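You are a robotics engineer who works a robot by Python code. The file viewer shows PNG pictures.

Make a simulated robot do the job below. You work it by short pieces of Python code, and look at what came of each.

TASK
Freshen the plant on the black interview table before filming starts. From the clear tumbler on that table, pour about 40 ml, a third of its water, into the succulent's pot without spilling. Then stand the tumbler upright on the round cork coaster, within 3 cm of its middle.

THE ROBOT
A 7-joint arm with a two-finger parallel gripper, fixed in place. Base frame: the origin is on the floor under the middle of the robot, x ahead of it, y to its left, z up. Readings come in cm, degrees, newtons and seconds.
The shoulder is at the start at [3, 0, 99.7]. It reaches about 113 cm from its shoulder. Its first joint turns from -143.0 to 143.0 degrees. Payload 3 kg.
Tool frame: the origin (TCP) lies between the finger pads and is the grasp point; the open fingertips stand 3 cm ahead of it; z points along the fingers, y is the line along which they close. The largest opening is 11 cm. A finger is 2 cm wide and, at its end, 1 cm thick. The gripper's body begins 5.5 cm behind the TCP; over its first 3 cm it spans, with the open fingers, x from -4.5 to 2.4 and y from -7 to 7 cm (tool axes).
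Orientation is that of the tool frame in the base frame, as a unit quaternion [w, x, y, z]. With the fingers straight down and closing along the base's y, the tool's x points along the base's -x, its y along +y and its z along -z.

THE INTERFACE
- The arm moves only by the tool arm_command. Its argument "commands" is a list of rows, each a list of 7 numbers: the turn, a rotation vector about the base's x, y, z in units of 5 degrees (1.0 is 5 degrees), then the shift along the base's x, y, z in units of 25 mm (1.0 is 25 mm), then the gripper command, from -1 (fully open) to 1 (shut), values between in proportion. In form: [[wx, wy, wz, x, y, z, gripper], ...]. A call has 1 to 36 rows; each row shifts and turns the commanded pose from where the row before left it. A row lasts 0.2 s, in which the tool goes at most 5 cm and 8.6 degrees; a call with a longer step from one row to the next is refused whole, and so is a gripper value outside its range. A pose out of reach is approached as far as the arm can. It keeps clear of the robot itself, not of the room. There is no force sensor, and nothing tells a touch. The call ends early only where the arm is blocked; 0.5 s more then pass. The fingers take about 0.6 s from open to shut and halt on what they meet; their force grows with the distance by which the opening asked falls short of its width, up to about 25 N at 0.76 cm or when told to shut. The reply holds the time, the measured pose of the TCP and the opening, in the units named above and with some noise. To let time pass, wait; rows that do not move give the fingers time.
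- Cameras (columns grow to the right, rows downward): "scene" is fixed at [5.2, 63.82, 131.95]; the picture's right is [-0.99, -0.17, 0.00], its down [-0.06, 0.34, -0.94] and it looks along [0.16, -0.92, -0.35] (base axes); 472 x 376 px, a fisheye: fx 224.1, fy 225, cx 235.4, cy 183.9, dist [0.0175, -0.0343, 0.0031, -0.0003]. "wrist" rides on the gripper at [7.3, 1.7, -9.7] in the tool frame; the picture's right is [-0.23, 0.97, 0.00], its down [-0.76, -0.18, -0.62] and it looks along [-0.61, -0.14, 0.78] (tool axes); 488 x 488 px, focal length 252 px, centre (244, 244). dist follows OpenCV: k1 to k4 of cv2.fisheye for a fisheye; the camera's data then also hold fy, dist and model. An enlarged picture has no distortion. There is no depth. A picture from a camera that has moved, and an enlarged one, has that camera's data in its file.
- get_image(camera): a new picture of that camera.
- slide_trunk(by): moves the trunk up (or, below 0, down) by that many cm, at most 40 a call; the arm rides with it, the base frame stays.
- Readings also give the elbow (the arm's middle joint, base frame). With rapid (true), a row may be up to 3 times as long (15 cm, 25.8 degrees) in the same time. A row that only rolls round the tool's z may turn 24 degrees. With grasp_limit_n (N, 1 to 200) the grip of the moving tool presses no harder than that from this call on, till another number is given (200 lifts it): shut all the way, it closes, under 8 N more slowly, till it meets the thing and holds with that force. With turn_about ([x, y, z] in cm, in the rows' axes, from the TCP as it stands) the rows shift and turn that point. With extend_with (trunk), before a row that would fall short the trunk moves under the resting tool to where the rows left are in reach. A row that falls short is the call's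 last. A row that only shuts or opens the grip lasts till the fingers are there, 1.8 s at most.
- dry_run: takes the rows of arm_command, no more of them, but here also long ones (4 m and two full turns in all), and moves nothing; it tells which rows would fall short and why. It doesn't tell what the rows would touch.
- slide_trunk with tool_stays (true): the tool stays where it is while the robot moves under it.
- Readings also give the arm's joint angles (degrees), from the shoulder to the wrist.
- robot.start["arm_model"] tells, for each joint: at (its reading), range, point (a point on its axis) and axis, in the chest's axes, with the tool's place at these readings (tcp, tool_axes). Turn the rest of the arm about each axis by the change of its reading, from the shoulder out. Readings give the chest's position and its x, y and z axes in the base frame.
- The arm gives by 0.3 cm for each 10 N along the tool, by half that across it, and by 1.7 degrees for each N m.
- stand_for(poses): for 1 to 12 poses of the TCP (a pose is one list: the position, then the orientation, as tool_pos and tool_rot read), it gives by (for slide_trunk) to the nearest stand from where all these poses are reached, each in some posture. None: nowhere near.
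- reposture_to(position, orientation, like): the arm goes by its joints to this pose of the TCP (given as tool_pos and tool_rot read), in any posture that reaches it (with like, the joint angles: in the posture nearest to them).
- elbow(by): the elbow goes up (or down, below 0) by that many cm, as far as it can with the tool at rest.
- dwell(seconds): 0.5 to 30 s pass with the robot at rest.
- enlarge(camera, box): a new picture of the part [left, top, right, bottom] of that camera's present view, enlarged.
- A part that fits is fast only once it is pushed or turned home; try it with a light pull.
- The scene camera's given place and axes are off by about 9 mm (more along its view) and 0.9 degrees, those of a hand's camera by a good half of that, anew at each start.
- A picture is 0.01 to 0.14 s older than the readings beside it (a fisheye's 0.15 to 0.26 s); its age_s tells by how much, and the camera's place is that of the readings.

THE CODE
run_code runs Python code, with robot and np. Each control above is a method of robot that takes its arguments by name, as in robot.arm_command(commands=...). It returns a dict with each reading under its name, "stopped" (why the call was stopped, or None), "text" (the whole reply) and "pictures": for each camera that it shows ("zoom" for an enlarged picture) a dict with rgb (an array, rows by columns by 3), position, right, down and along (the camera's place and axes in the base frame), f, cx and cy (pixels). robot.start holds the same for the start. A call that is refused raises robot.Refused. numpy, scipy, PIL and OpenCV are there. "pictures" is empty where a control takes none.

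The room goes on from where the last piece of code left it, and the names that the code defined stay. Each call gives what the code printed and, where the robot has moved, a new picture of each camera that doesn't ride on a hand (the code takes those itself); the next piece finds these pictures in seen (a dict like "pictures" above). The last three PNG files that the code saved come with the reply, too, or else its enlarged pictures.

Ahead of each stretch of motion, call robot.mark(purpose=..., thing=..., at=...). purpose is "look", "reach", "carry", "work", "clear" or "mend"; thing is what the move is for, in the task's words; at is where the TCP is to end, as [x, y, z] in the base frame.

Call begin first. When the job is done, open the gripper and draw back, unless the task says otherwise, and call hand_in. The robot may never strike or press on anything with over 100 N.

Request:
begin()

```text
The code runs in /workdir/runs/start0.
time: 0.0
tool_pos: [31.63, -33.17, 110.25]
tool_rot: [0.0, 0.0, 1.0, 0.001]
width: 10.97
joint angles: [43.0, 4.7, 9.2, 27.4, -21.3, 19.2, -35.8]
elbow: [16.38, -22.49, 149.68]
trunk travel left (down, up): [-37.5, 11.5]
chest position: [-0.04, -0.07, 107.97]
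chest axes: [[1.0, 0.0002, -0.0003], [-0.0002, 1.0, 0.0], [0.0003, 0.0, 1.0]]
at 0 s; pictures: scene
```

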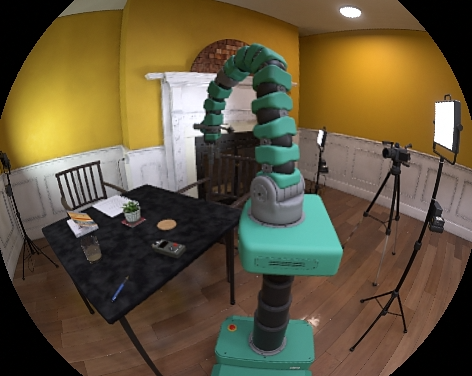

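```python
from PIL import Image
print({k:v for k,v in robot.start.items() if k!='pictures'})
print({k:v for k,v in robot.start['pictures']['scene'].items() if k!='rgb'})
w=robot.get_image(camera='wrist'); 
W0=w['pictures']['wrist']
print({k:v for k,v in W0.items() if k!='rgb'})
Image.fromarray(W0['rgb']).resize((976,976),Image.LANCZOS).save('w0.png')
z=robot.enlarge(camera='scene',box=[40,170,220,330]); Z0=z['pictures']['zoom']
print({k:v for k,v in Z0.items() if k!='rgb'},Z0['rgb'].shape)
Image.fromarray(Z0['rgb']).save('z0.png')
```

```text
{'stopped': None, 'text': 'time: 0.0\ntool_pos: [31.63, -33.17, 110.25]\ntool_rot: [0.0, 0.0, 1.0, 0.001]\nwidth: 10.97\njoint angles: [43.0, 4.7, 9.2, 27.4, -21.3, 19.2, -35.8]\nelbow: [16.38, -22.49, 149.68]\ntrunk travel left (down, up): [-37.5, 11.5]\nchest position: [-0.04, -0.07, 107.97]\nchest axes: [[1.0, 0.0002, -0.0003], [-0.0002, 1.0, 0.0], [0.0003, 0.0, 1.0]]', 'time': 0.0, 'tool_pos': [31.63, -33.17, 110.25], 'tool_rot': [0.0, 0.0, 1.0, 0.001], 'width': 10.97, 'joint angles': [43.0, 4.7, 9.2, 27.4, -21.3, 19.2, -35.8], 'elbow': [16.38, -22.49, 149.68], 'trunk travel left (down, up)': [-37.5, 11.5], 'chest position': [-0.04, -0.07, 107.97], 'chest axes': [[1.0, 0.0002, -0.0003], [-0.0002, 1.0, 0.0], [0.0003, 0.0, 1.0]], 'arm_model': {'at': [43.04, 4.67, 9.2, 27.41, -21.31, 19.15, -35.81], 'range': [[-141.0, 141.0], [-24.0, 37.0], [-36.0, 36.0], [-17.0, 37.0], [-164.0, 164.0], [-39.0, 39.0], [-172.0, 172.0]], 'point': [[2.97, 0.0, -8.35], [4.25, -1.19, 14.42], [5.99, -4.4, 28.3], [16.67, -22.46, 41.57], [21.59, -26.01, 37.7], [31.46, -33.12, 21.86], [31.46, -33.12, 15.86]], 'axis': [[0.0003, 0.0, -1.0], [2.0476, 2.1926, 0.0005], [1.4183, -1.3244, -0.484], [2.8136, 2.5651, 1.2263], [0.684, -0.4933, -0.5375], [1.755, 2.4331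, 0.0003], [0.0005, -0.0003, -1.0]], 'slides': [False, False, False, False, False, False, False], 'tcp': [31.47, -33.13, 2.36], 'tool_axes': [[-1.0, -0.0002, -0.0005], [-0.0002, 1.0, -0.0003], [0.0005, -0.0003, -1.0]]}}
{'position': array([  5.2 ,  63.82, 131.95]), 'right': array([-0.9852, -0.1712,  0.    ]), 'down': array([-0.0597,  0.3438, -0.9371]), 'along': array([ 0.1604, -0.9233, -0.3489]), 'f': 224.1, 'cx': 235.4, 'cy': 183.9, 'fy': 225.0, 'dist': array([ 0.0175, -0.0343,  0.0031, -0.0003]), 'model': 'fisheye', 'age_s': 0.229}
{'position': array([ 24.31, -31.56, 120.02]), 'right': array([2.275e-01, 9.737e-01, 4.000e-04]), 'down': array([ 0.7615, -0.1782,  0.6232]), 'along': array([ 0.6069, -0.1415, -0.7821]), 'f': 252.2, 'cx': 244.0, 'cy': 244.0, 'age_s': 0.05}
{'position': array([  5.2 ,  63.82, 131.95]), 'right': array([-0.9852, -0.1712,  0.    ]), 'down': array([-0.0597,  0.3438, -0.9371]), 'along': array([ 0.1604, -0.9233, -0.3489]), 'f': 300.0, 'cx': 492.5, 'cy': 65.1, 'age_s': 0.229} (472, 472, 3)
at 0 s; pictures: w0.png, z0.png
```

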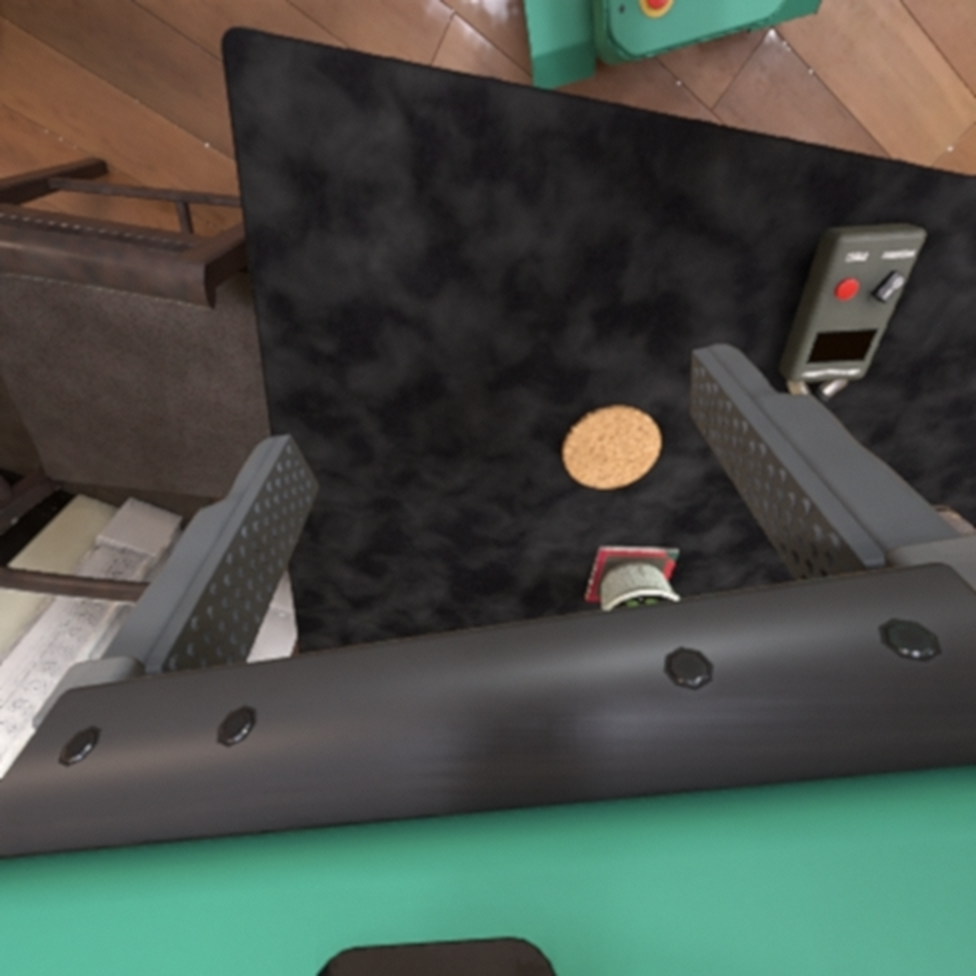

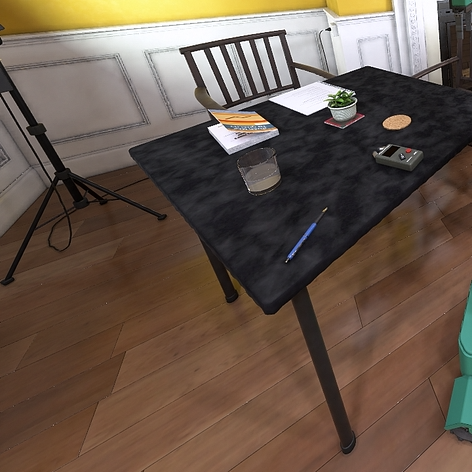

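```python
Zs={}
for n,b in dict(glass=[74,228,110,268],pot=[112,195,152,233],coast=[145,210,195,260]).items():
    z=robot.enlarge(camera='scene',box=b)['pictures']['zoom']; Zs[n]=z
    print(n,{k:v for k,v in z.items() if k!='rgb'},z['rgb'].shape)
    Image.fromarray(z['rgb']).resize((z['rgb'].shape[1]*2,z['rgb'].shape[0]*2),Image.LANCZOS).save(n+'.png')
```

```text
glass {'position': array([  5.2 ,  63.82, 131.95]), 'right': array([-0.9852, -0.1712,  0.    ]), 'down': array([-0.0597,  0.3438, -0.9371]), 'along': array([ 0.1604, -0.9233, -0.3489]), 'f': 1547.6, 'cx': 1453.7, 'cy': -313.1, 'age_s': 0.229} (472, 472, 3)
pot {'position': array([  5.2 ,  63.82, 131.95]), 'right': array([-0.9852, -0.1712,  0.    ]), 'down': array([-0.0597,  0.3438, -0.9371]), 'along': array([ 0.1604, -0.9233, -0.3489]), 'f': 1760.8, 'cx': 1129.0, 'cy': -27.4, 'age_s': 0.229} (472, 472, 3)
coast {'position': array([  5.2 ,  63.82, 131.95]), 'right': array([-0.9852, -0.1712,  0.    ]), 'down': array([-0.0597,  0.3438, -0.9371]), 'along': array([ 0.1604, -0.9233, -0.3489]), 'f': 1760.8, 'cx': 788.1, 'cy': -195.8, 'age_s': 0.229} (472, 472, 3)
at 0 s; pictures: glass.png, pot.png, coast.png
```

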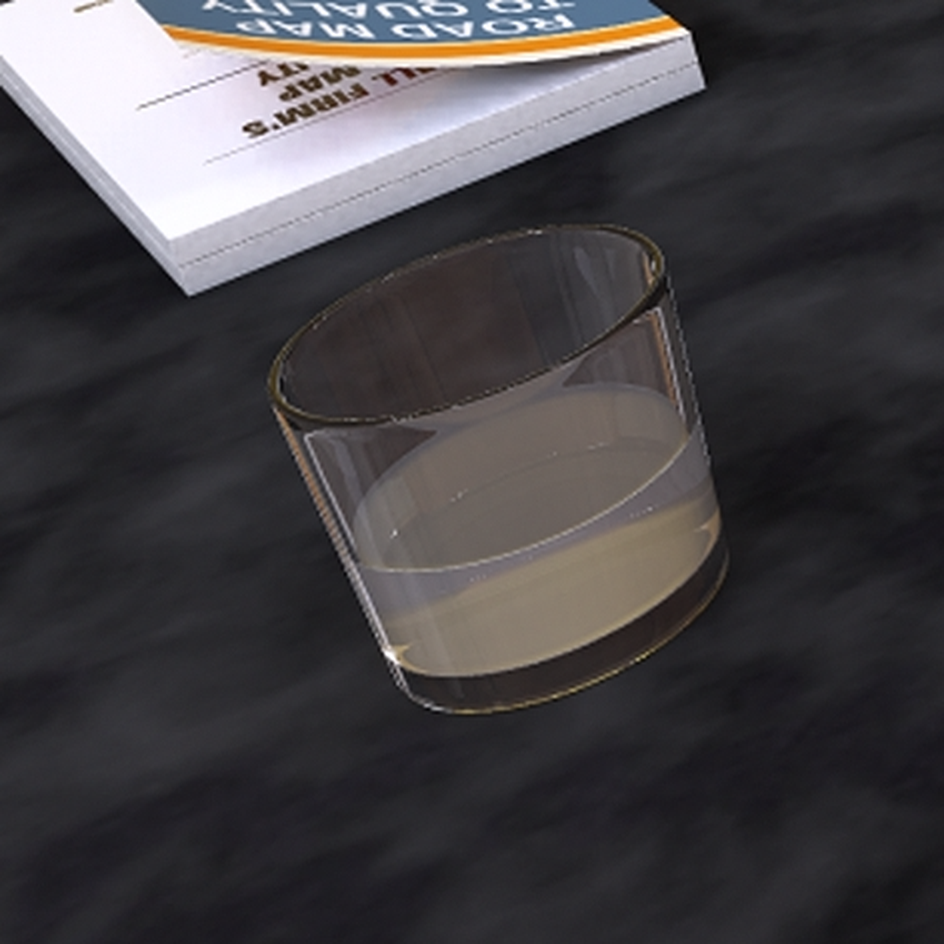

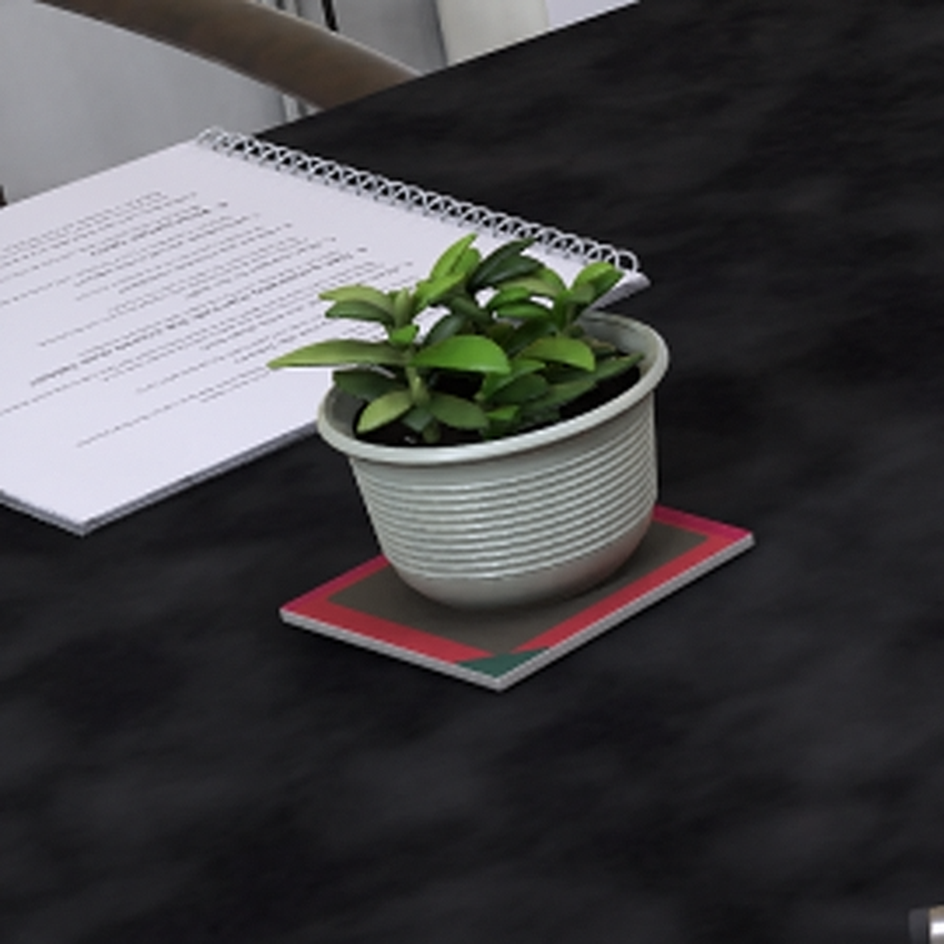

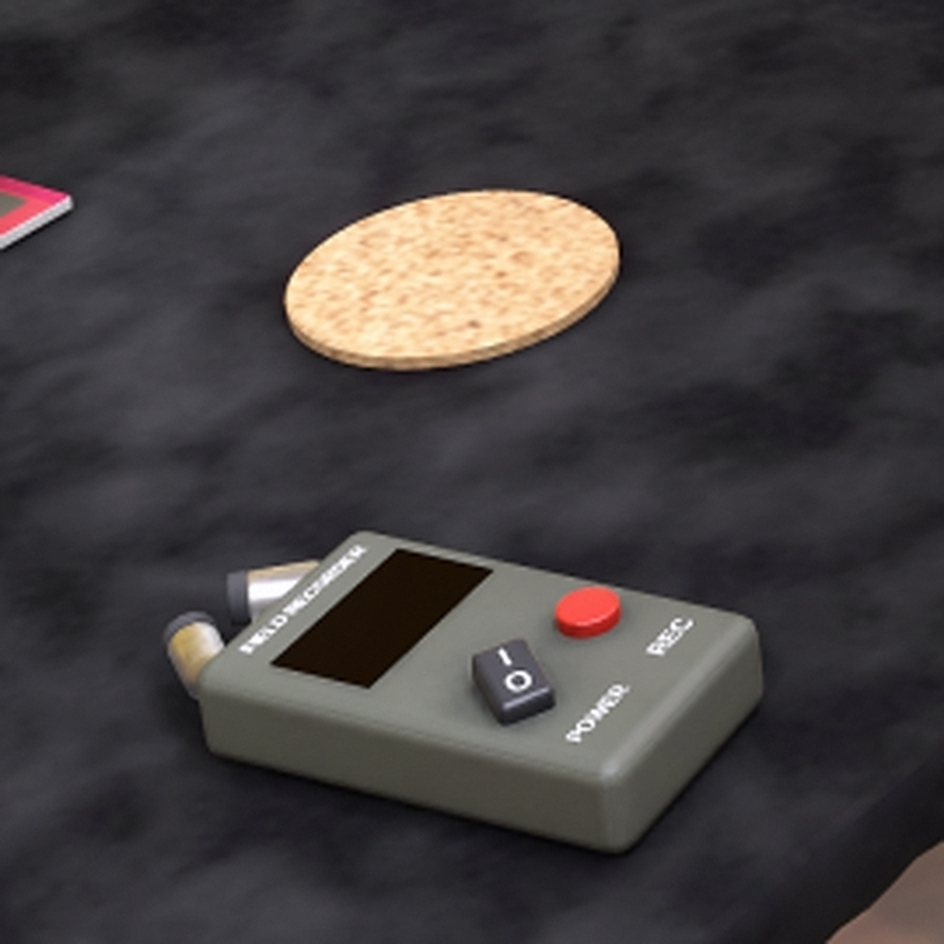

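```python
from scipy.spatial.transform import Rotation as Rot
def ray(c,u,v):
    d=np.array(c['right'])*(u-c['cx'])/c['f']+np.array(c['down'])*(v-c['cy'])/c['f']+np.array(c['along'])
    return np.array(c['position'],float),d/np.linalg.norm(d)
def tri(*rs):
    A=np.zeros((3,3));b=np.zeros(3)
    for o,d in rs:
        M=np.eye(3)-np.outer(d,d);A+=M;b+=M@o
    p=np.linalg.solve(A,b)
    return p,[np.linalg.norm(np.cross(p-o,d)) for o,d in rs]
def onz(r,z):
    o,d=r; return o+d*(z-o[2])/d[2]
def proj(c,p):
    q=np.atleast_2d(p)-c['position']
    x=q@c['right'];y=q@c['down'];z=q@c['along']
    return np.c_[c['cx']+c['f']*x/z,c['cy']+c['f']*y/z]
def r2(c,u,v): return ray(c,u/2-.25,v/2-.25)
np.set_printoptions(precision=2,suppress=True)
print('coaster',tri(r2(W0,612,447),r2(Zs['coast'],453,273)))
print('rec',tri(r2(W0,847,288),r2(Zs['coast'],588,606)))
print('mat1',tri(r2(W0,600,546),r2(Zs['pot'],752,533)))
print('mat2',tri(r2(W0,679,548),r2(Zs['pot'],499,681)))
print('table corner',tri(r2(W0,226,30),ray(Z0,472,95)))
ws=[]
for b in ([260,180,360,330],[380,100,480,220]):
    z=robot.enlarge(camera='wrist',box=b)['pictures']['zoom']; ws.append(z)
    print({k:v for k,v in z.items() if k!='rgb'},z['rgb'].shape)
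    Image.fromarray(z['rgb']).resize((z['rgb'].shape[1]*2,z['rgb'].shape[0]*2),Image.LANCZOS).save('wz%d.png'%len(ws))
z=robot.enlarge(camera='scene',box=[40,170,270,330]); Z1=z['pictures']['zoom']
Image.fromarray(Z1['rgb']).resize((944,944),Image.LANCZOS).save('z1.png')
```

```text
coaster (array([ 57.04, -25.44,  73.82]), [np.float64(0.4357046352853448), np.float64(0.4357046352853644)])
rec (array([43.24, -5.84, 77.12]), [np.float64(0.4472712857957401), np.float64(0.4472712857957382)])
mat1 (array([ 71.94, -28.13,  73.74]), [np.float64(0.5557551089788253), np.float64(0.5557551089788176)])
mat2 (array([ 74.3 , -18.36,  73.96]), [np.float64(0.601610167034326), np.float64(0.601610167034306)])
table corner (array([ 25.08, -42.2 ,  81.63]), [np.float64(7.023389561801688), np.float64(7.023389561801673)])
{'position': array([ 24.31, -31.56, 120.02]), 'right': array([0.23, 0.97, 0.  ]), 'down': array([ 0.76, -0.18,  0.62]), 'along': array([ 0.61, -0.14, -0.78]), 'f': 820.4, 'cx': 29.3, 'cy': 208.2, 'age_s': 0.05} (488, 488, 3)
{'position': array([ 24.31, -31.56, 120.02]), 'right': array([0.23, 0.97, 0.  ]), 'down': array([ 0.76, -0.18,  0.62]), 'along': array([ 0.61, -0.14, -0.78]), 'f': 1025.6, 'cx': -504.3, 'cy': 585.6, 'age_s': 0.05} (488, 488, 3)
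at 0 s; pictures: wz1.png, wz2.png, z1.png
```

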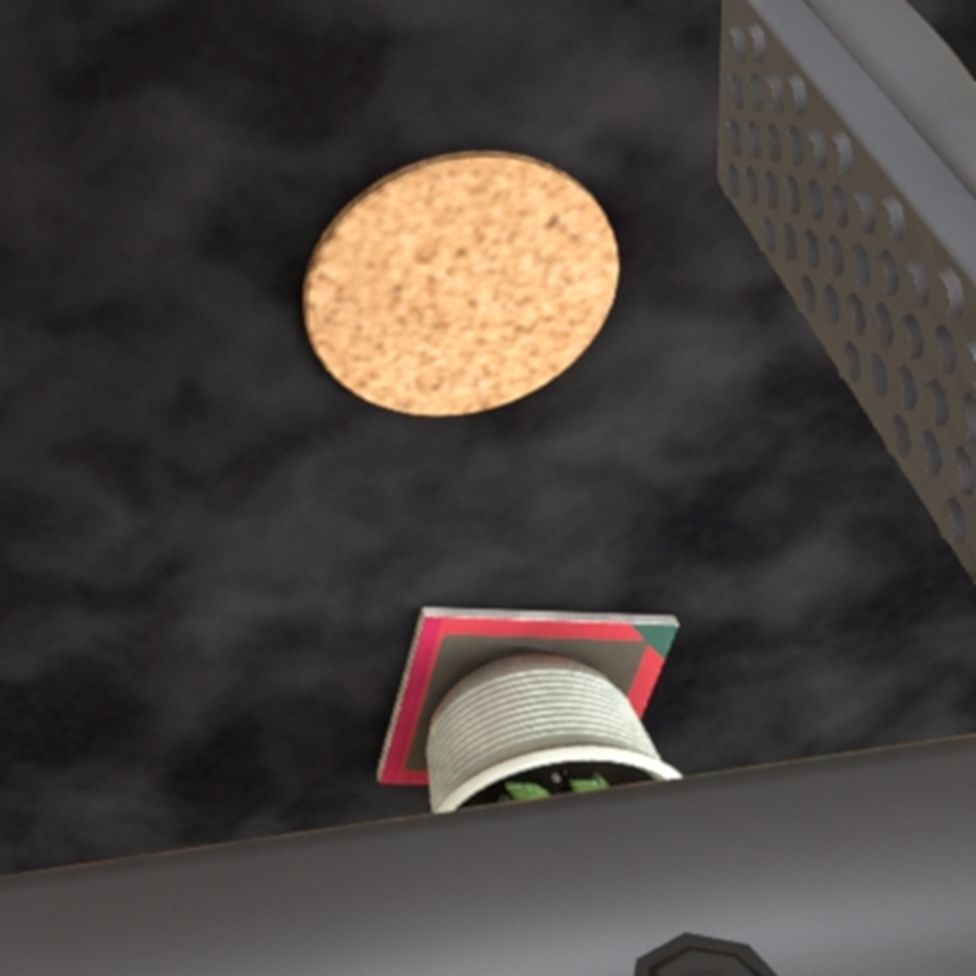

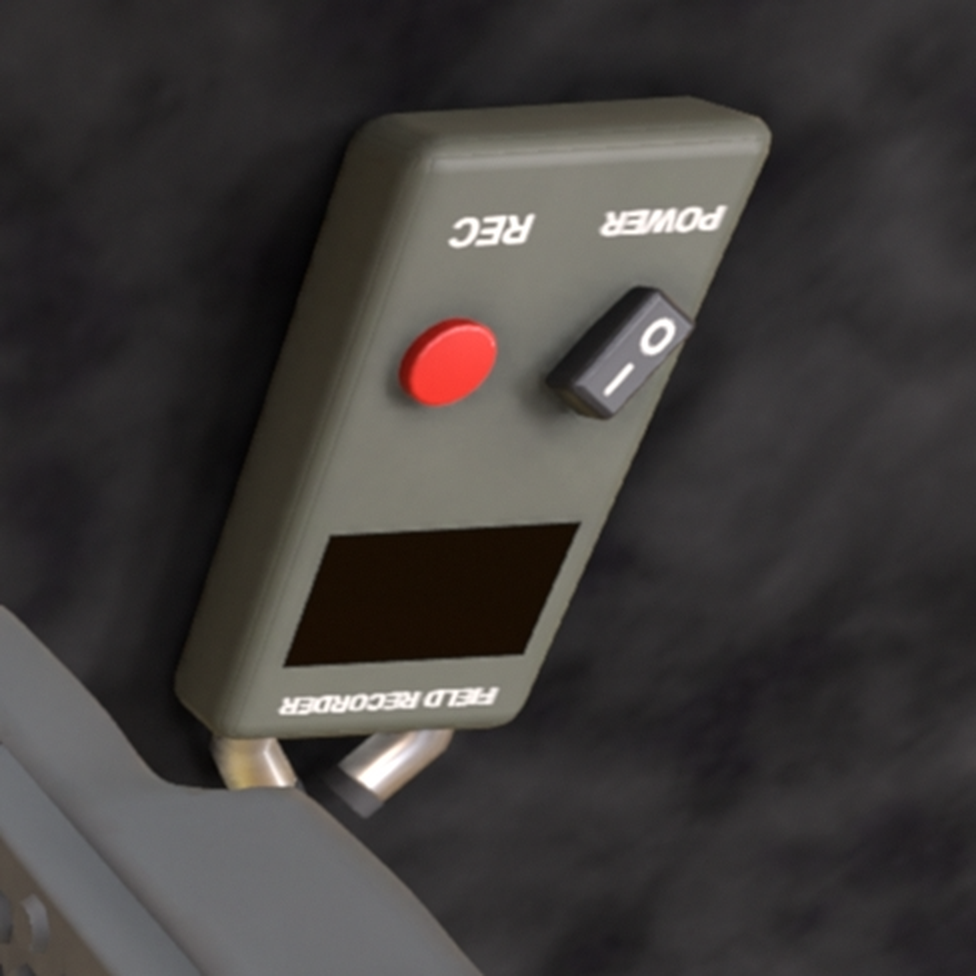

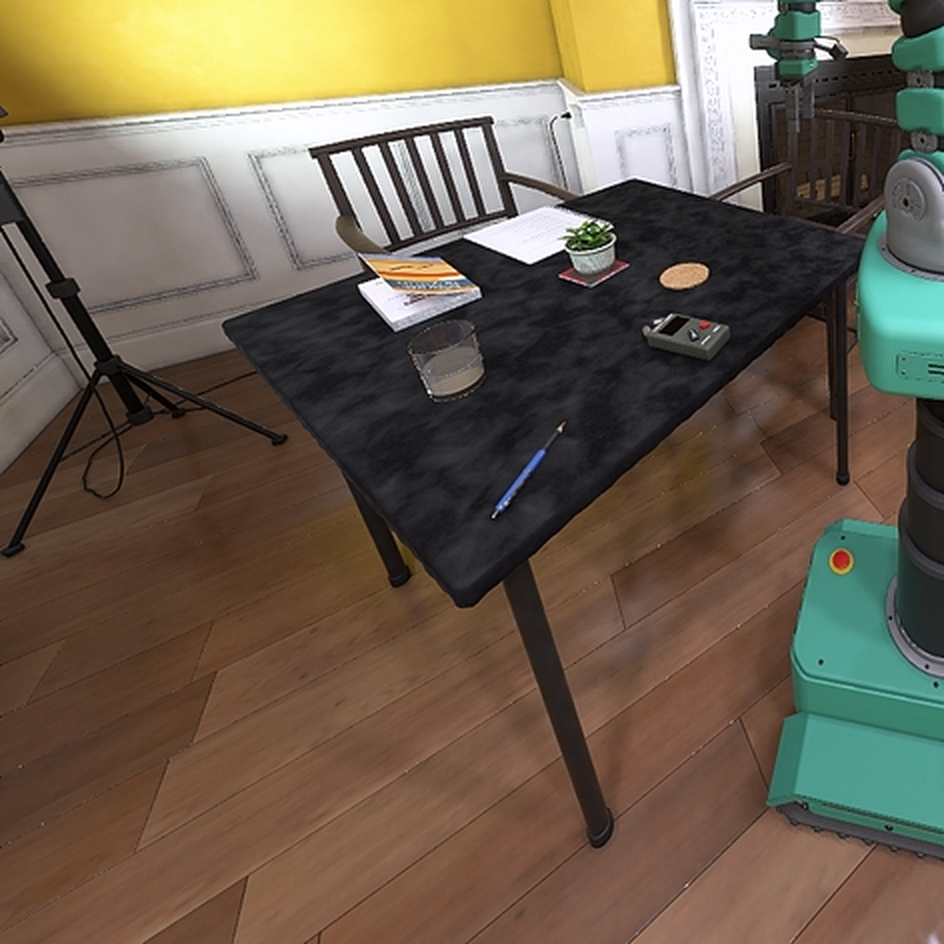

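```python
from scipy.optimize import least_squares
def circfit(c,pts,z):
    P=np.array([onz(r2(c,*p),z) for p in pts])[:,:2]
    r=least_squares(lambda x:np.linalg.norm(P-x[:2],axis=1)-x[2],[*P.mean(0),4])
    return r.x,np.abs(r.fun).max()
g=Zs['glass']
rim=[(268,388),(285,347),(340,300),(420,257),(500,233),(570,223),(630,229),(662,252),(667,275),(650,307),(590,352),(520,387),(440,412),(360,426),(305,422),(277,407)]
base=[(408,697),(430,710),(470,713),(530,705),(600,681),(660,651),(705,614),(726,580)]
wat=[(358,565),(410,572),(480,565),(560,541),(630,502),(680,455),(690,425),(665,391),(620,383),(540,393),(460,424),(390,470),(356,520)]
inb=[(398,660),(430,674),(480,675),(550,660),(620,631),(680,593),(712,555),(720,525)]
for z in (73.4,):print('base',z,circfit(g,base,z))
for z in (80,81,82,83):print('rim',z,circfit(g,rim,z))
for z in (76,77,78):print('wat',z,circfit(g,wat,z))
for z in (74,74.5,75):print('inb',z,circfit(g,inb,z))
p=Zs['pot']
prim=[(318,422),(330,441),(370,455),(430,458),(500,449),(570,427),(630,397),(662,368),(667,350),(655,329),(625,316),(592,310),(330,395)]
for z in (79,80,81,82):print('pot',z,circfit(p,prim,z))
print('mat',[onz(r2(p,*q),73.8) for q in [(280,610),(499,681),(752,533)]])
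print('mat w',[onz(r2(ws[0],*q),73.8) for q in [(424,613),(678,622),(379,780)]])
print('table',[onz(r2(Z1,*q),73.4) for q in [(222,322),(462,594),(635,178),(866,238)]])
print('tablew',[onz(r2(W0,*q),73.4) for q in [(226,30),(975,177),(298,650)]])
print('book',[onz(r2(Z1,*q),73.4) for q in [(357,291),(394,333),(481,298)]])
print('pen',[onz(r2(Z1,*q),73.8) for q in [(493,517),(565,422)]])
print('rec',[onz(r2(Zs['coast'],*q),73.4) for q in [(210,755),(622,855),(765,700)]])
cs=[(285,298),(310,247),(380,208),(490,189),(580,203),(618,248),(590,300),(500,345),(400,358),(320,342)]
print(circfit(Zs['coast'],cs,73.8))
cw=[(306,300),(330,230),(400,175),(480,155),(570,180),(619,265),(590,345),(520,398),(440,416),(350,388)]
print(circfit(ws[0],cw,73.8))
prw=[(435,811),(460,786),(510,759),(570,746),(630,751),(665,764),(682,776)]
for z in (79,80,81,82):print('potw',z,circfit(ws[0],prw,z))
```

```text
base 73.4 (array([76.52, 10.65,  3.59]), np.float64(0.06251497725144262))
rim 80 (array([80.24,  7.88,  4.24]), np.float64(0.11437131034026393))
rim 81 (array([78.79,  8.96,  4.16]), np.float64(0.1121697452023609))
rim 82 (array([77.35, 10.03,  4.08]), np.float64(0.1099681800933574))
rim 83 (array([75.9 , 11.11,  4.  ]), np.float64(0.1077666149075438))
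wat 76 (array([78.89,  8.9 ,  3.7 ]), np.float64(0.14010095413311108))
wat 77 (array([77.57,  9.88,  3.63]), np.float64(0.13759691559340226))
wat 78 (array([76.25, 10.86,  3.57]), np.float64(0.13509287704974637))
inb 74 (array([77.12, 10.17,  3.55]), np.float64(0.07113764934233613))
inb 74.5 (array([76.5 , 10.63,  3.52]), np.float64(0.07052386461655935))
inb 75 (array([75.88, 11.1 ,  3.49]), np.float64(0.06991007990343023))
pot 79 (array([ 78.88, -26.81,   5.12]), np.float64(0.20255960524817063))
pot 80 (array([ 77.49, -25.1 ,   5.02]), np.float64(0.19873411698460508))
pot 81 (array([ 76.1 , -23.38,   4.93]), np.float64(0.19490862860816627))
pot 82 (array([ 74.71, -21.67,   4.83]), np.float64(0.19108314028714268))
mat [array([ 82.93, -20.5 ,  73.8 ]), array([ 73.56, -17.97,  73.8 ]), array([ 71.03, -27.43,  73.8 ])]
mat w [array([ 73.21, -28.05,  73.8 ]), array([ 76.03, -18.2 ,  73.8 ]), array([ 83.13, -30.92,  73.8 ])]
table [array([133.78,   4.32,  73.4 ]), array([50.39, 36.29, 73.4 ]), array([100.73, -79.1 ,  73.4 ]), array([ 20.91, -49.85,  73.4 ])]
tablew [array([ 17.27, -48.37,  73.4 ]), array([38.54,  4.71, 73.4 ]), array([ 85.5 , -76.87,  73.4 ])]
book [array([120.02,  -8.61,  73.4 ]), array([99.15,  1.59, 73.4 ]), array([ 92.96, -10.75,  73.4 ])]
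pen [array([53.56, 28.81, 73.8 ]), array([54.8, 14.8, 73.8])]
rec [array([52.06, -2.89, 73.4 ]), array([40.16, -1.16, 73.4 ]), array([39.  , -7.38, 73.4 ])]
(array([ 56.58, -25.31,   5.08]), np.float64(0.09158351824225441))
(array([ 58.05, -25.41,   5.29]), np.float64(0.050931164801712114))
potw 79 (array([ 81.58, -24.3 ,   5.43]), np.float64(0.026628538092359655))
potw 80 (array([ 80.18, -24.48,   5.29]), np.float64(0.02597937825279839))
potw 81 (array([ 78.79, -24.66,   5.16]), np.float64(0.025330218369018276))
potw 82 (array([ 77.39, -24.83,   5.03]), np.float64(0.024681058486251573))
at 0 s; pictures: none, as the robot has not moved
```

```python
def Rhp(h,p,roll=0):
    h,p=np.radians([h,p])
    z=np.array([np.cos(h)*np.cos(p),np.sin(h)*np.cos(p),-np.sin(p)])
    x=np.array([np.cos(h)*np.sin(p),np.sin(h)*np.sin(p),np.cos(p)])
    return Rot.from_matrix(np.c_[x,np.cross(z,x),z])
def q2R(q): return Rot.from_quat([q[1],q[2],q[3],q[0]])
def R2q(R): q=R.as_quat(); return [q[3],q[0],q[1],q[2]]
def rows_from(poses,grip):
    rows=[]
    g=np.broadcast_to(grip,(len(poses)-1,))
    for (p0,R0),(p1,R1),gg in zip(poses[:-1],poses[1:],g):
        rows.append([*(np.degrees((R1*R0.inv()).as_rotvec())/5),*((np.array(p1)-np.array(p0))/2.5),float(gg)])
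    return [[float(v) for v in r] for r in rows]
cur=(np.array(robot.start['tool_pos']),q2R(robot.start['tool_rot']))
print(cur[1].as_matrix(), Rhp(180,90).as_matrix())
for h in (-90,-60,-40):
    hd=np.array([np.cos(np.radians(h)),np.sin(np.radians(h)),0])
    G=np.array([76.5,10.6,79.5]); P=np.array([77,-24,90.])
    poses=[cur,([52,-15,108],Rhp(-160,85)),([62,10,102],Rhp((h-160)/2,60)),(G-12*hd+[0,0,7],Rhp(h,25)),(G,Rhp(h,25)),(G+[0,0,12],Rhp(h,25)),(P-6*hd,Rhp(h,25)),(P-6*hd,Rhp(h,60)),(P-6*hd,Rhp(h,95)),(P-6*hd,Rhp(h,25)),([57,-25,90],Rhp(h,25)),([57,-25,80],Rhp(h,25))]
    r=robot.dry_run(commands=rows_from(poses,-1)); print(h,r['text'])
```

```text
[[-1.  0.  0.]
 [ 0.  1.  0.]
 [ 0.  0. -1.]] [[-1.  0. -0.]
 [ 0.  1.  0.]
 [ 0.  0. -1.]]
-90 would fall short: row 3, 4, 5, 6 (row 3: joint 6 at its end (1 is at the shoulder); short by 16.4 cm and 33.0 degrees; another posture of the arm reaches the last pose; with extend_with the robot looks for a place from which the rows are in reach)
-60 every row is in reach
-40 every row is in reach
at 0 s; pictures: scene
```

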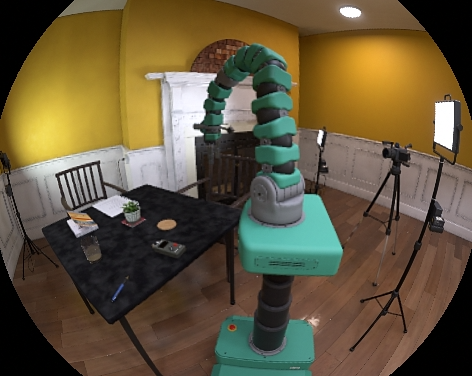

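```python
import cv2
Rc=cur[1].inv(); camoff=Rc.apply(W0['position']-cur[0]); camax=[Rc.apply(W0[k]) for k in('right','down','along')]
print(camoff,camax)
def wcam(p,R): return dict(position=np.array(p)+R.apply(camoff),right=R.apply(camax[0]),down=R.apply(camax[1]),along=R.apply(camax[2]),f=252.2,cx=244,cy=244)
def circ(c,r,n=60):
    t=np.linspace(0,2*np.pi,n); return np.array(c)+np.c_[r*np.cos(t),r*np.sin(t),0*t]
def draw(im,c,P,col,s=1):
    uv=(proj(c,P)+.5)*s-.5
    cv2.polylines(im,[np.round(uv*16).astype(np.int32)],False,col,1,cv2.LINE_AA,4)
ims=[]
for p,R in [([60,-12,106],Rhp(-165,90)),([62,-12,106],Rhp(-155,85)),([62,-14,104],Rhp(-160,90)),([68,14,100],Rhp(-90,55)),([70,22,88],Rhp(-60,25)),([70,22,91],Rhp(-65,30))]:
    im=W0['rgb'].copy(); c=wcam(p,R)
    for cc,r,col in [((77,-24,81),5,(0,255,0)),((77,-24,86),6,(0,255,0)),((76.5,10.6,82.5),4,(0,255,255)),((76.5,10.6,73.4),3.6,(0,255,255)),((57,-25,73.8),5,(255,255,0))]:
        draw(im,c,circ(cc,r),col)
    ims.append(im)
Image.fromarray(np.vstack([np.hstack(ims[:3]),np.hstack(ims[3:])])).save('plan.png')
```

```text
[ 7.32  1.63 -9.77] [array([-0.23,  0.97,  0.  ]), array([-0.76, -0.18, -0.62]), array([-0.61, -0.14,  0.78])]
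at 0 s; pictures: plan.png
```

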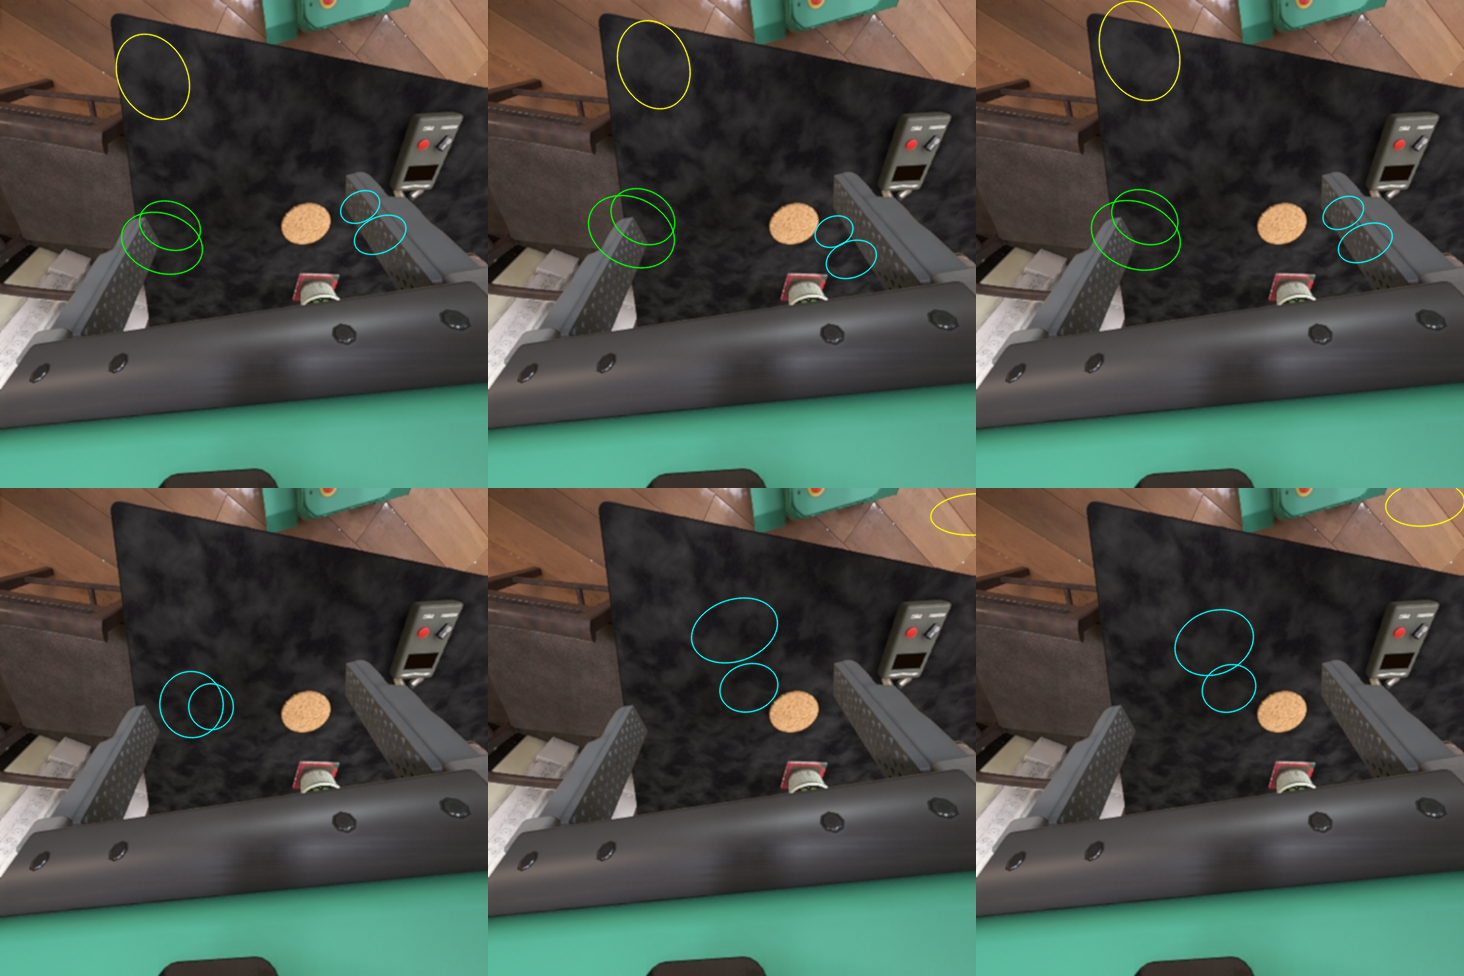

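```python
from scipy.interpolate import CubicSpline
from scipy.spatial.transform import RotationSpline, Slerp
def smooth(n,ramp=0.3):
    t=(np.arange(2000)+.5)/2000
    v=np.minimum(1,np.minimum(t,1-t)/ramp); v=0.5-0.5*np.cos(np.pi*v)*1.0 if False else v
    s=np.r_[0,np.cumsum(v)];s/=s[-1]
    return np.interp(np.linspace(0,1,n+1),np.linspace(0,1,2001),s)
def path(wps,n,ramp=0.3,wrot=0.4):
    P=np.array([w[0] for w in wps],float); Rs=Rot.concatenate([w[1] for w in wps])
    d=np.hypot(np.linalg.norm(np.diff(P,axis=0),axis=1),wrot*np.degrees((Rs[1:]*Rs[:-1].inv()).magnitude()))
    u=np.r_[0,np.cumsum(d)];u/=u[-1]
    s=np.clip(smooth(n,ramp),0,1)
    pp=CubicSpline(u,P,bc_type='natural')(s); rr=Slerp(u,Rs)(s)
    return [(pp[i],rr[i]) for i in range(n+1)]
def info(rows):
    a=np.array(rows); print(len(a),'rows max turn',np.linalg.norm(a[:,:3],axis=1).max()*5,'max shift',np.linalg.norm(a[:,3:6],axis=1).max()*2.5)
ims=[]
for p,R in [([66,-10,104],Rhp(-152,85)),([65,-9,104],Rhp(-150,80)),([64,-8,104],Rhp(-145,78))]:
    im=W0['rgb'].copy(); c=wcam(p,R)
    for cc,r,col in [((77,-24,81),5,(0,255,0)),((77,-24,86),6,(0,255,0)),((76.5,10.6,82.5),4,(0,255,255)),((76.5,10.6,73.4),3.6,(0,255,255)),((57,-25,73.8),5,(255,255,0))]:
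        draw(im,c,circ(cc,r),col)
    ims.append(im)
Image.fromarray(np.hstack(ims)).save('plan.png')
A=([65,-9,104],Rhp(-150,82))
for h,p in [(-70,30),(-65,25),(-60,25),(-75,30),(-80,35)]:
    G=np.array([76.5,10.6,79.5]); R=Rhp(h,p); z=R.apply([0,0,1])
    hd=np.array([np.cos(np.radians(h)),np.sin(np.radians(h)),0])
    poses=[cur,A,([67,8,101],Rhp(-105,58)),(G-11*z+[0,0,2],R),(G,R),(G+[0,0,12],R),([77,-15,92],R)]
    r=robot.dry_run(commands=rows_from(poses,-1)); print(h,p,r['text'])
```

```text
-70 30 every row is in reach
-65 25 every row is in reach
-60 25 every row is in reach
-75 30 would fall short: row 3, 4 (row 3: the arm can't take that pose from this posture; short by 2.3 cm and 5.0 degrees; another posture of the arm reaches the last pose; with extend_with the robot looks for a place from which the rows are in reach)
-80 35 would fall short: row 3, 4, 5 (row 3: joint 6 at its end (1 is at the shoulder); short by 4.8 cm and 8.0 degrees; another posture of the arm reaches the last pose; with extend_with the robot looks for a place from which the rows are in reach)
at 0 s; pictures: scene, plan.png
```

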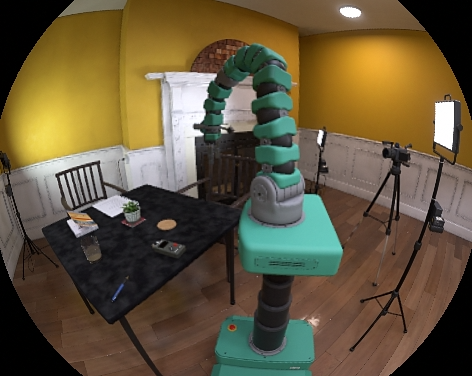

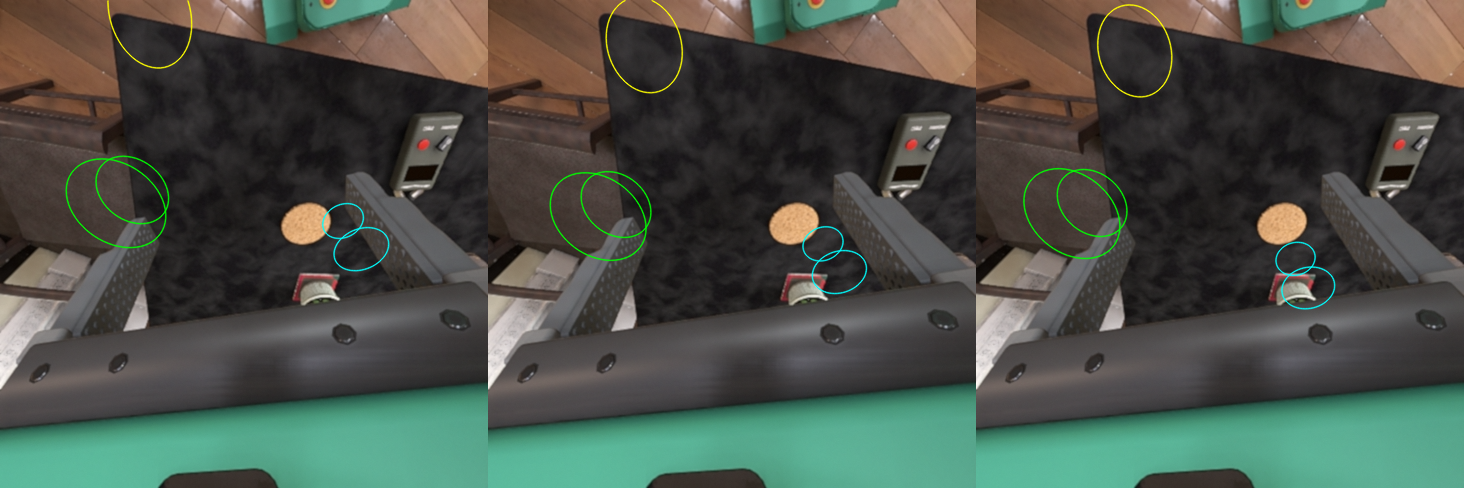

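```python
LOG=[]
def go(poses,grip,**kw):
    global cur,last
    rows=rows_from(poses,grip); info(rows)
    r=robot.arm_command(commands=rows,**kw); last=r; LOG.append(r)
    cur=(np.array(r['tool_pos']),q2R(r['tool_rot']))
    print(r['text']); print('err',cur[0]-poses[-1][0],np.degrees((cur[1]*poses[-1][1].inv()).as_rotvec()))
    return r
def zoom(cam,box,name,s=2):
    z=robot.enlarge(camera=cam,box=[int(b) for b in box])['pictures']['zoom']; z['tool']=cur
    if name: Image.fromarray(z['rgb']).resize((z['rgb'].shape[1]*s,z['rgb'].shape[0]*s),Image.LANCZOS).save(name+'.png')
    return z
def wrist(name):
    z=robot.get_image(camera='wrist')['pictures']['wrist']; z['tool']=cur
    if name: Image.fromarray(z['rgb']).resize((976,976),Image.LANCZOS).save(name+'.png')
    return z
cur0=cur; W0['tool']=cur0
for z in ws: z['tool']=cur0
robot.mark(purpose='reach',thing='clear tumbler',at=[76.5,10.6,79.5])
A=([66,-10,104],Rhp(-151,84))
go(path([cur,A],15),-1)
WA=wrist('wA')
A_pot=zoom('wrist',[55,145,175,265],'A_pot')
A_gl=zoom('wrist',[305,195,405,295],'A_gl')
```

```text
15 rows max turn 2.8197374406936544 max shift 3.992292233656201
time: 4.2
tool_pos: [65.84, -10.05, 103.91]
tool_rot: [-0.052, -0.25, 0.967, -0.013]
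width: 10.97
joint angles: [4.4, 17.3, 2.3, 13.2, -6.5, 26.7, -35.4]
elbow: [46.59, -5.64, 138.4]
joints allow a turn about the tool's z of: [200.0, -130.0]
trunk travel left (down, up): [-37.5, 11.5]
chest position: [0.12, -0.17, 107.96]
chest axes: [[1.0, 0.0001, -0.0008], [-0.0001, 1.0, 0.0], [0.0008, 0.0, 1.0]]
err [-0.16 -0.05 -0.09] [-0.03  0.15 -0.01]
at 4 s; pictures: scene, wA.png, A_pot.png, A_gl.png
```

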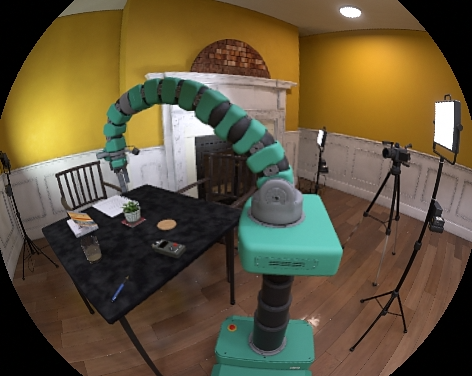

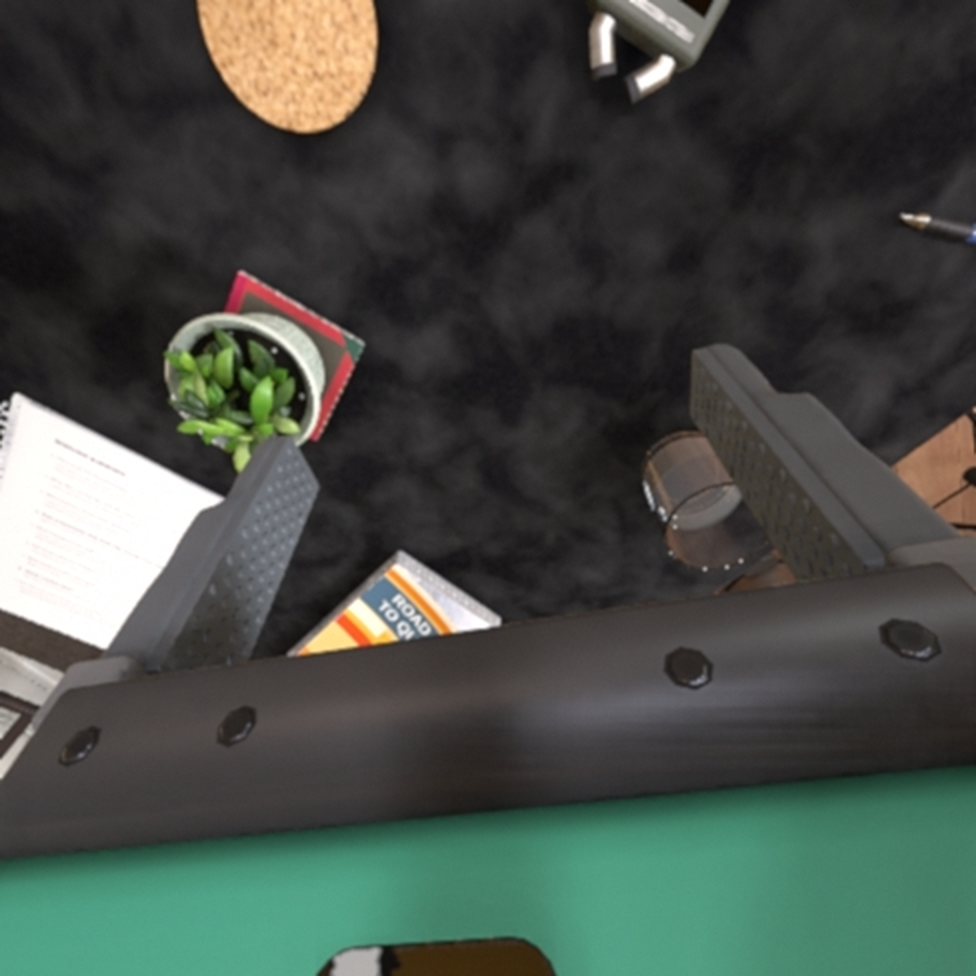

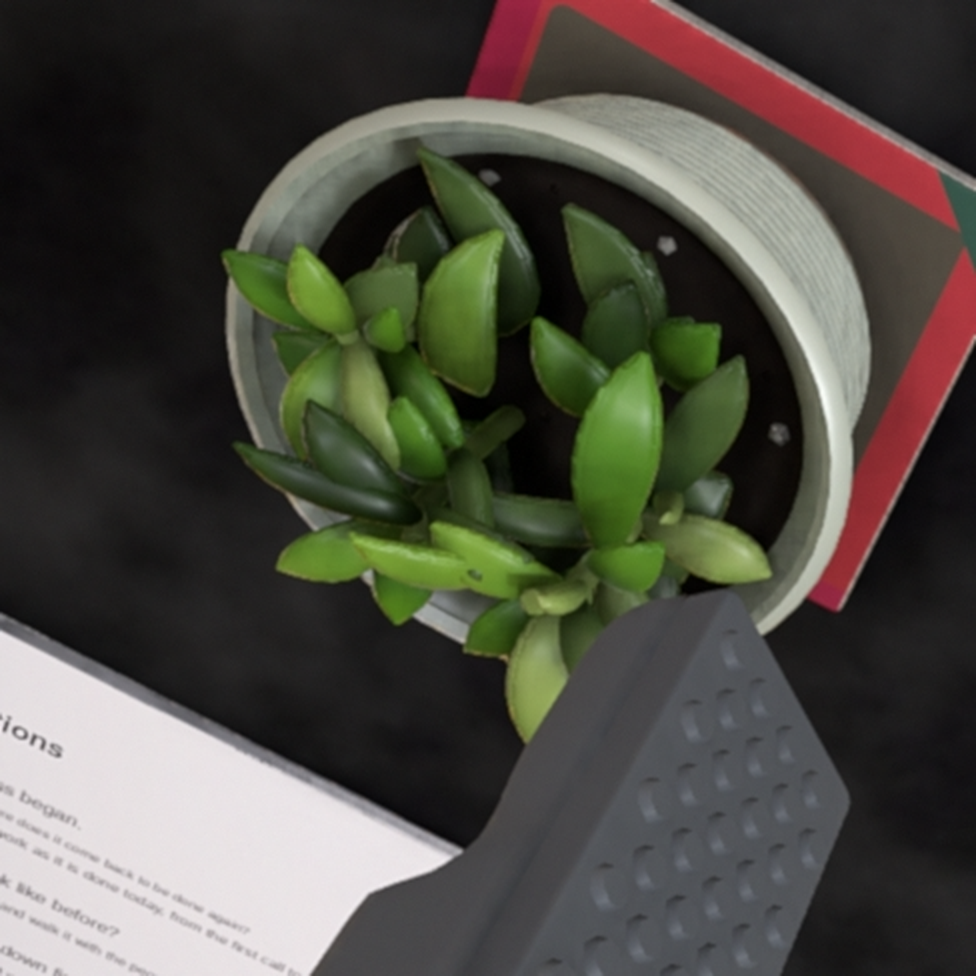

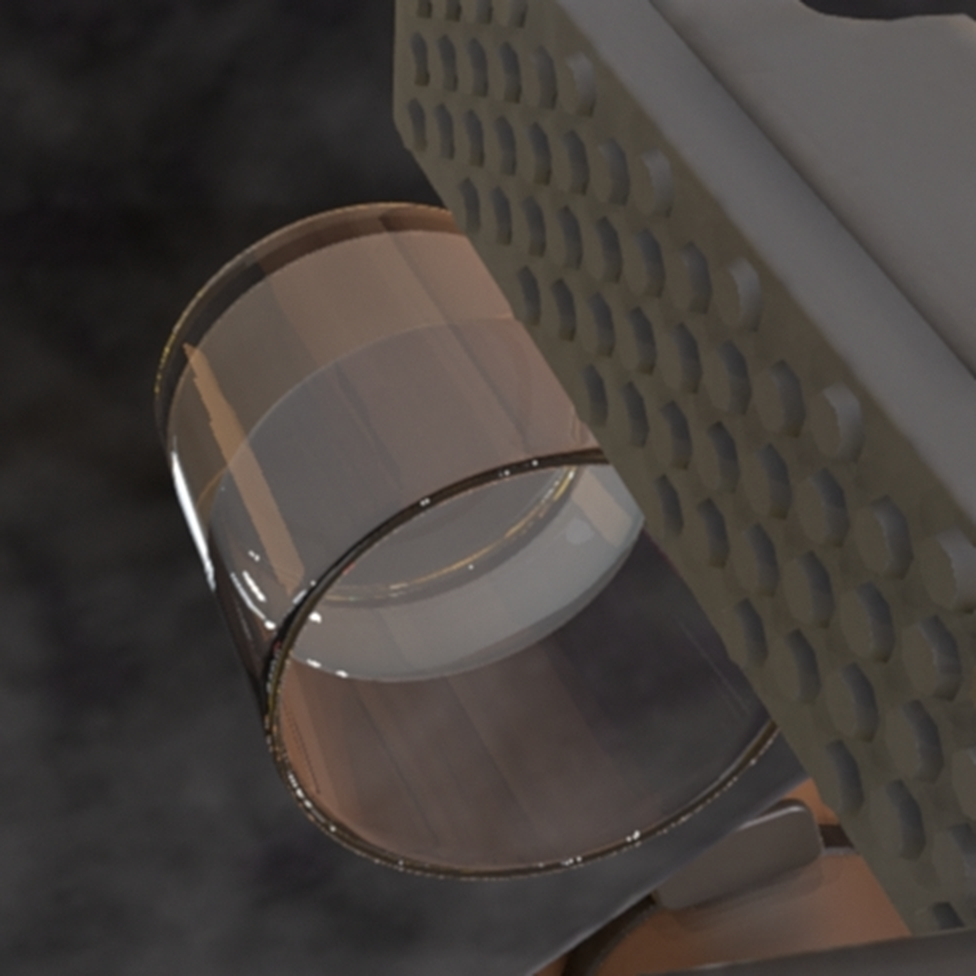

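```python
A_mat=zoom('wrist',[100,125,200,225],'A_mat')
A_co=zoom('wrist',[90,0,200,110],'A_co')
A_rec=zoom('wrist',[280,0,380,100],'A_rec')
A_pen=zoom('wrist',[400,70,487,157],None)
A_book=zoom('wrist',[160,250,260,350],None)
```

```text
at 4 s; pictures: A_mat.png, A_co.png, A_rec.png
```

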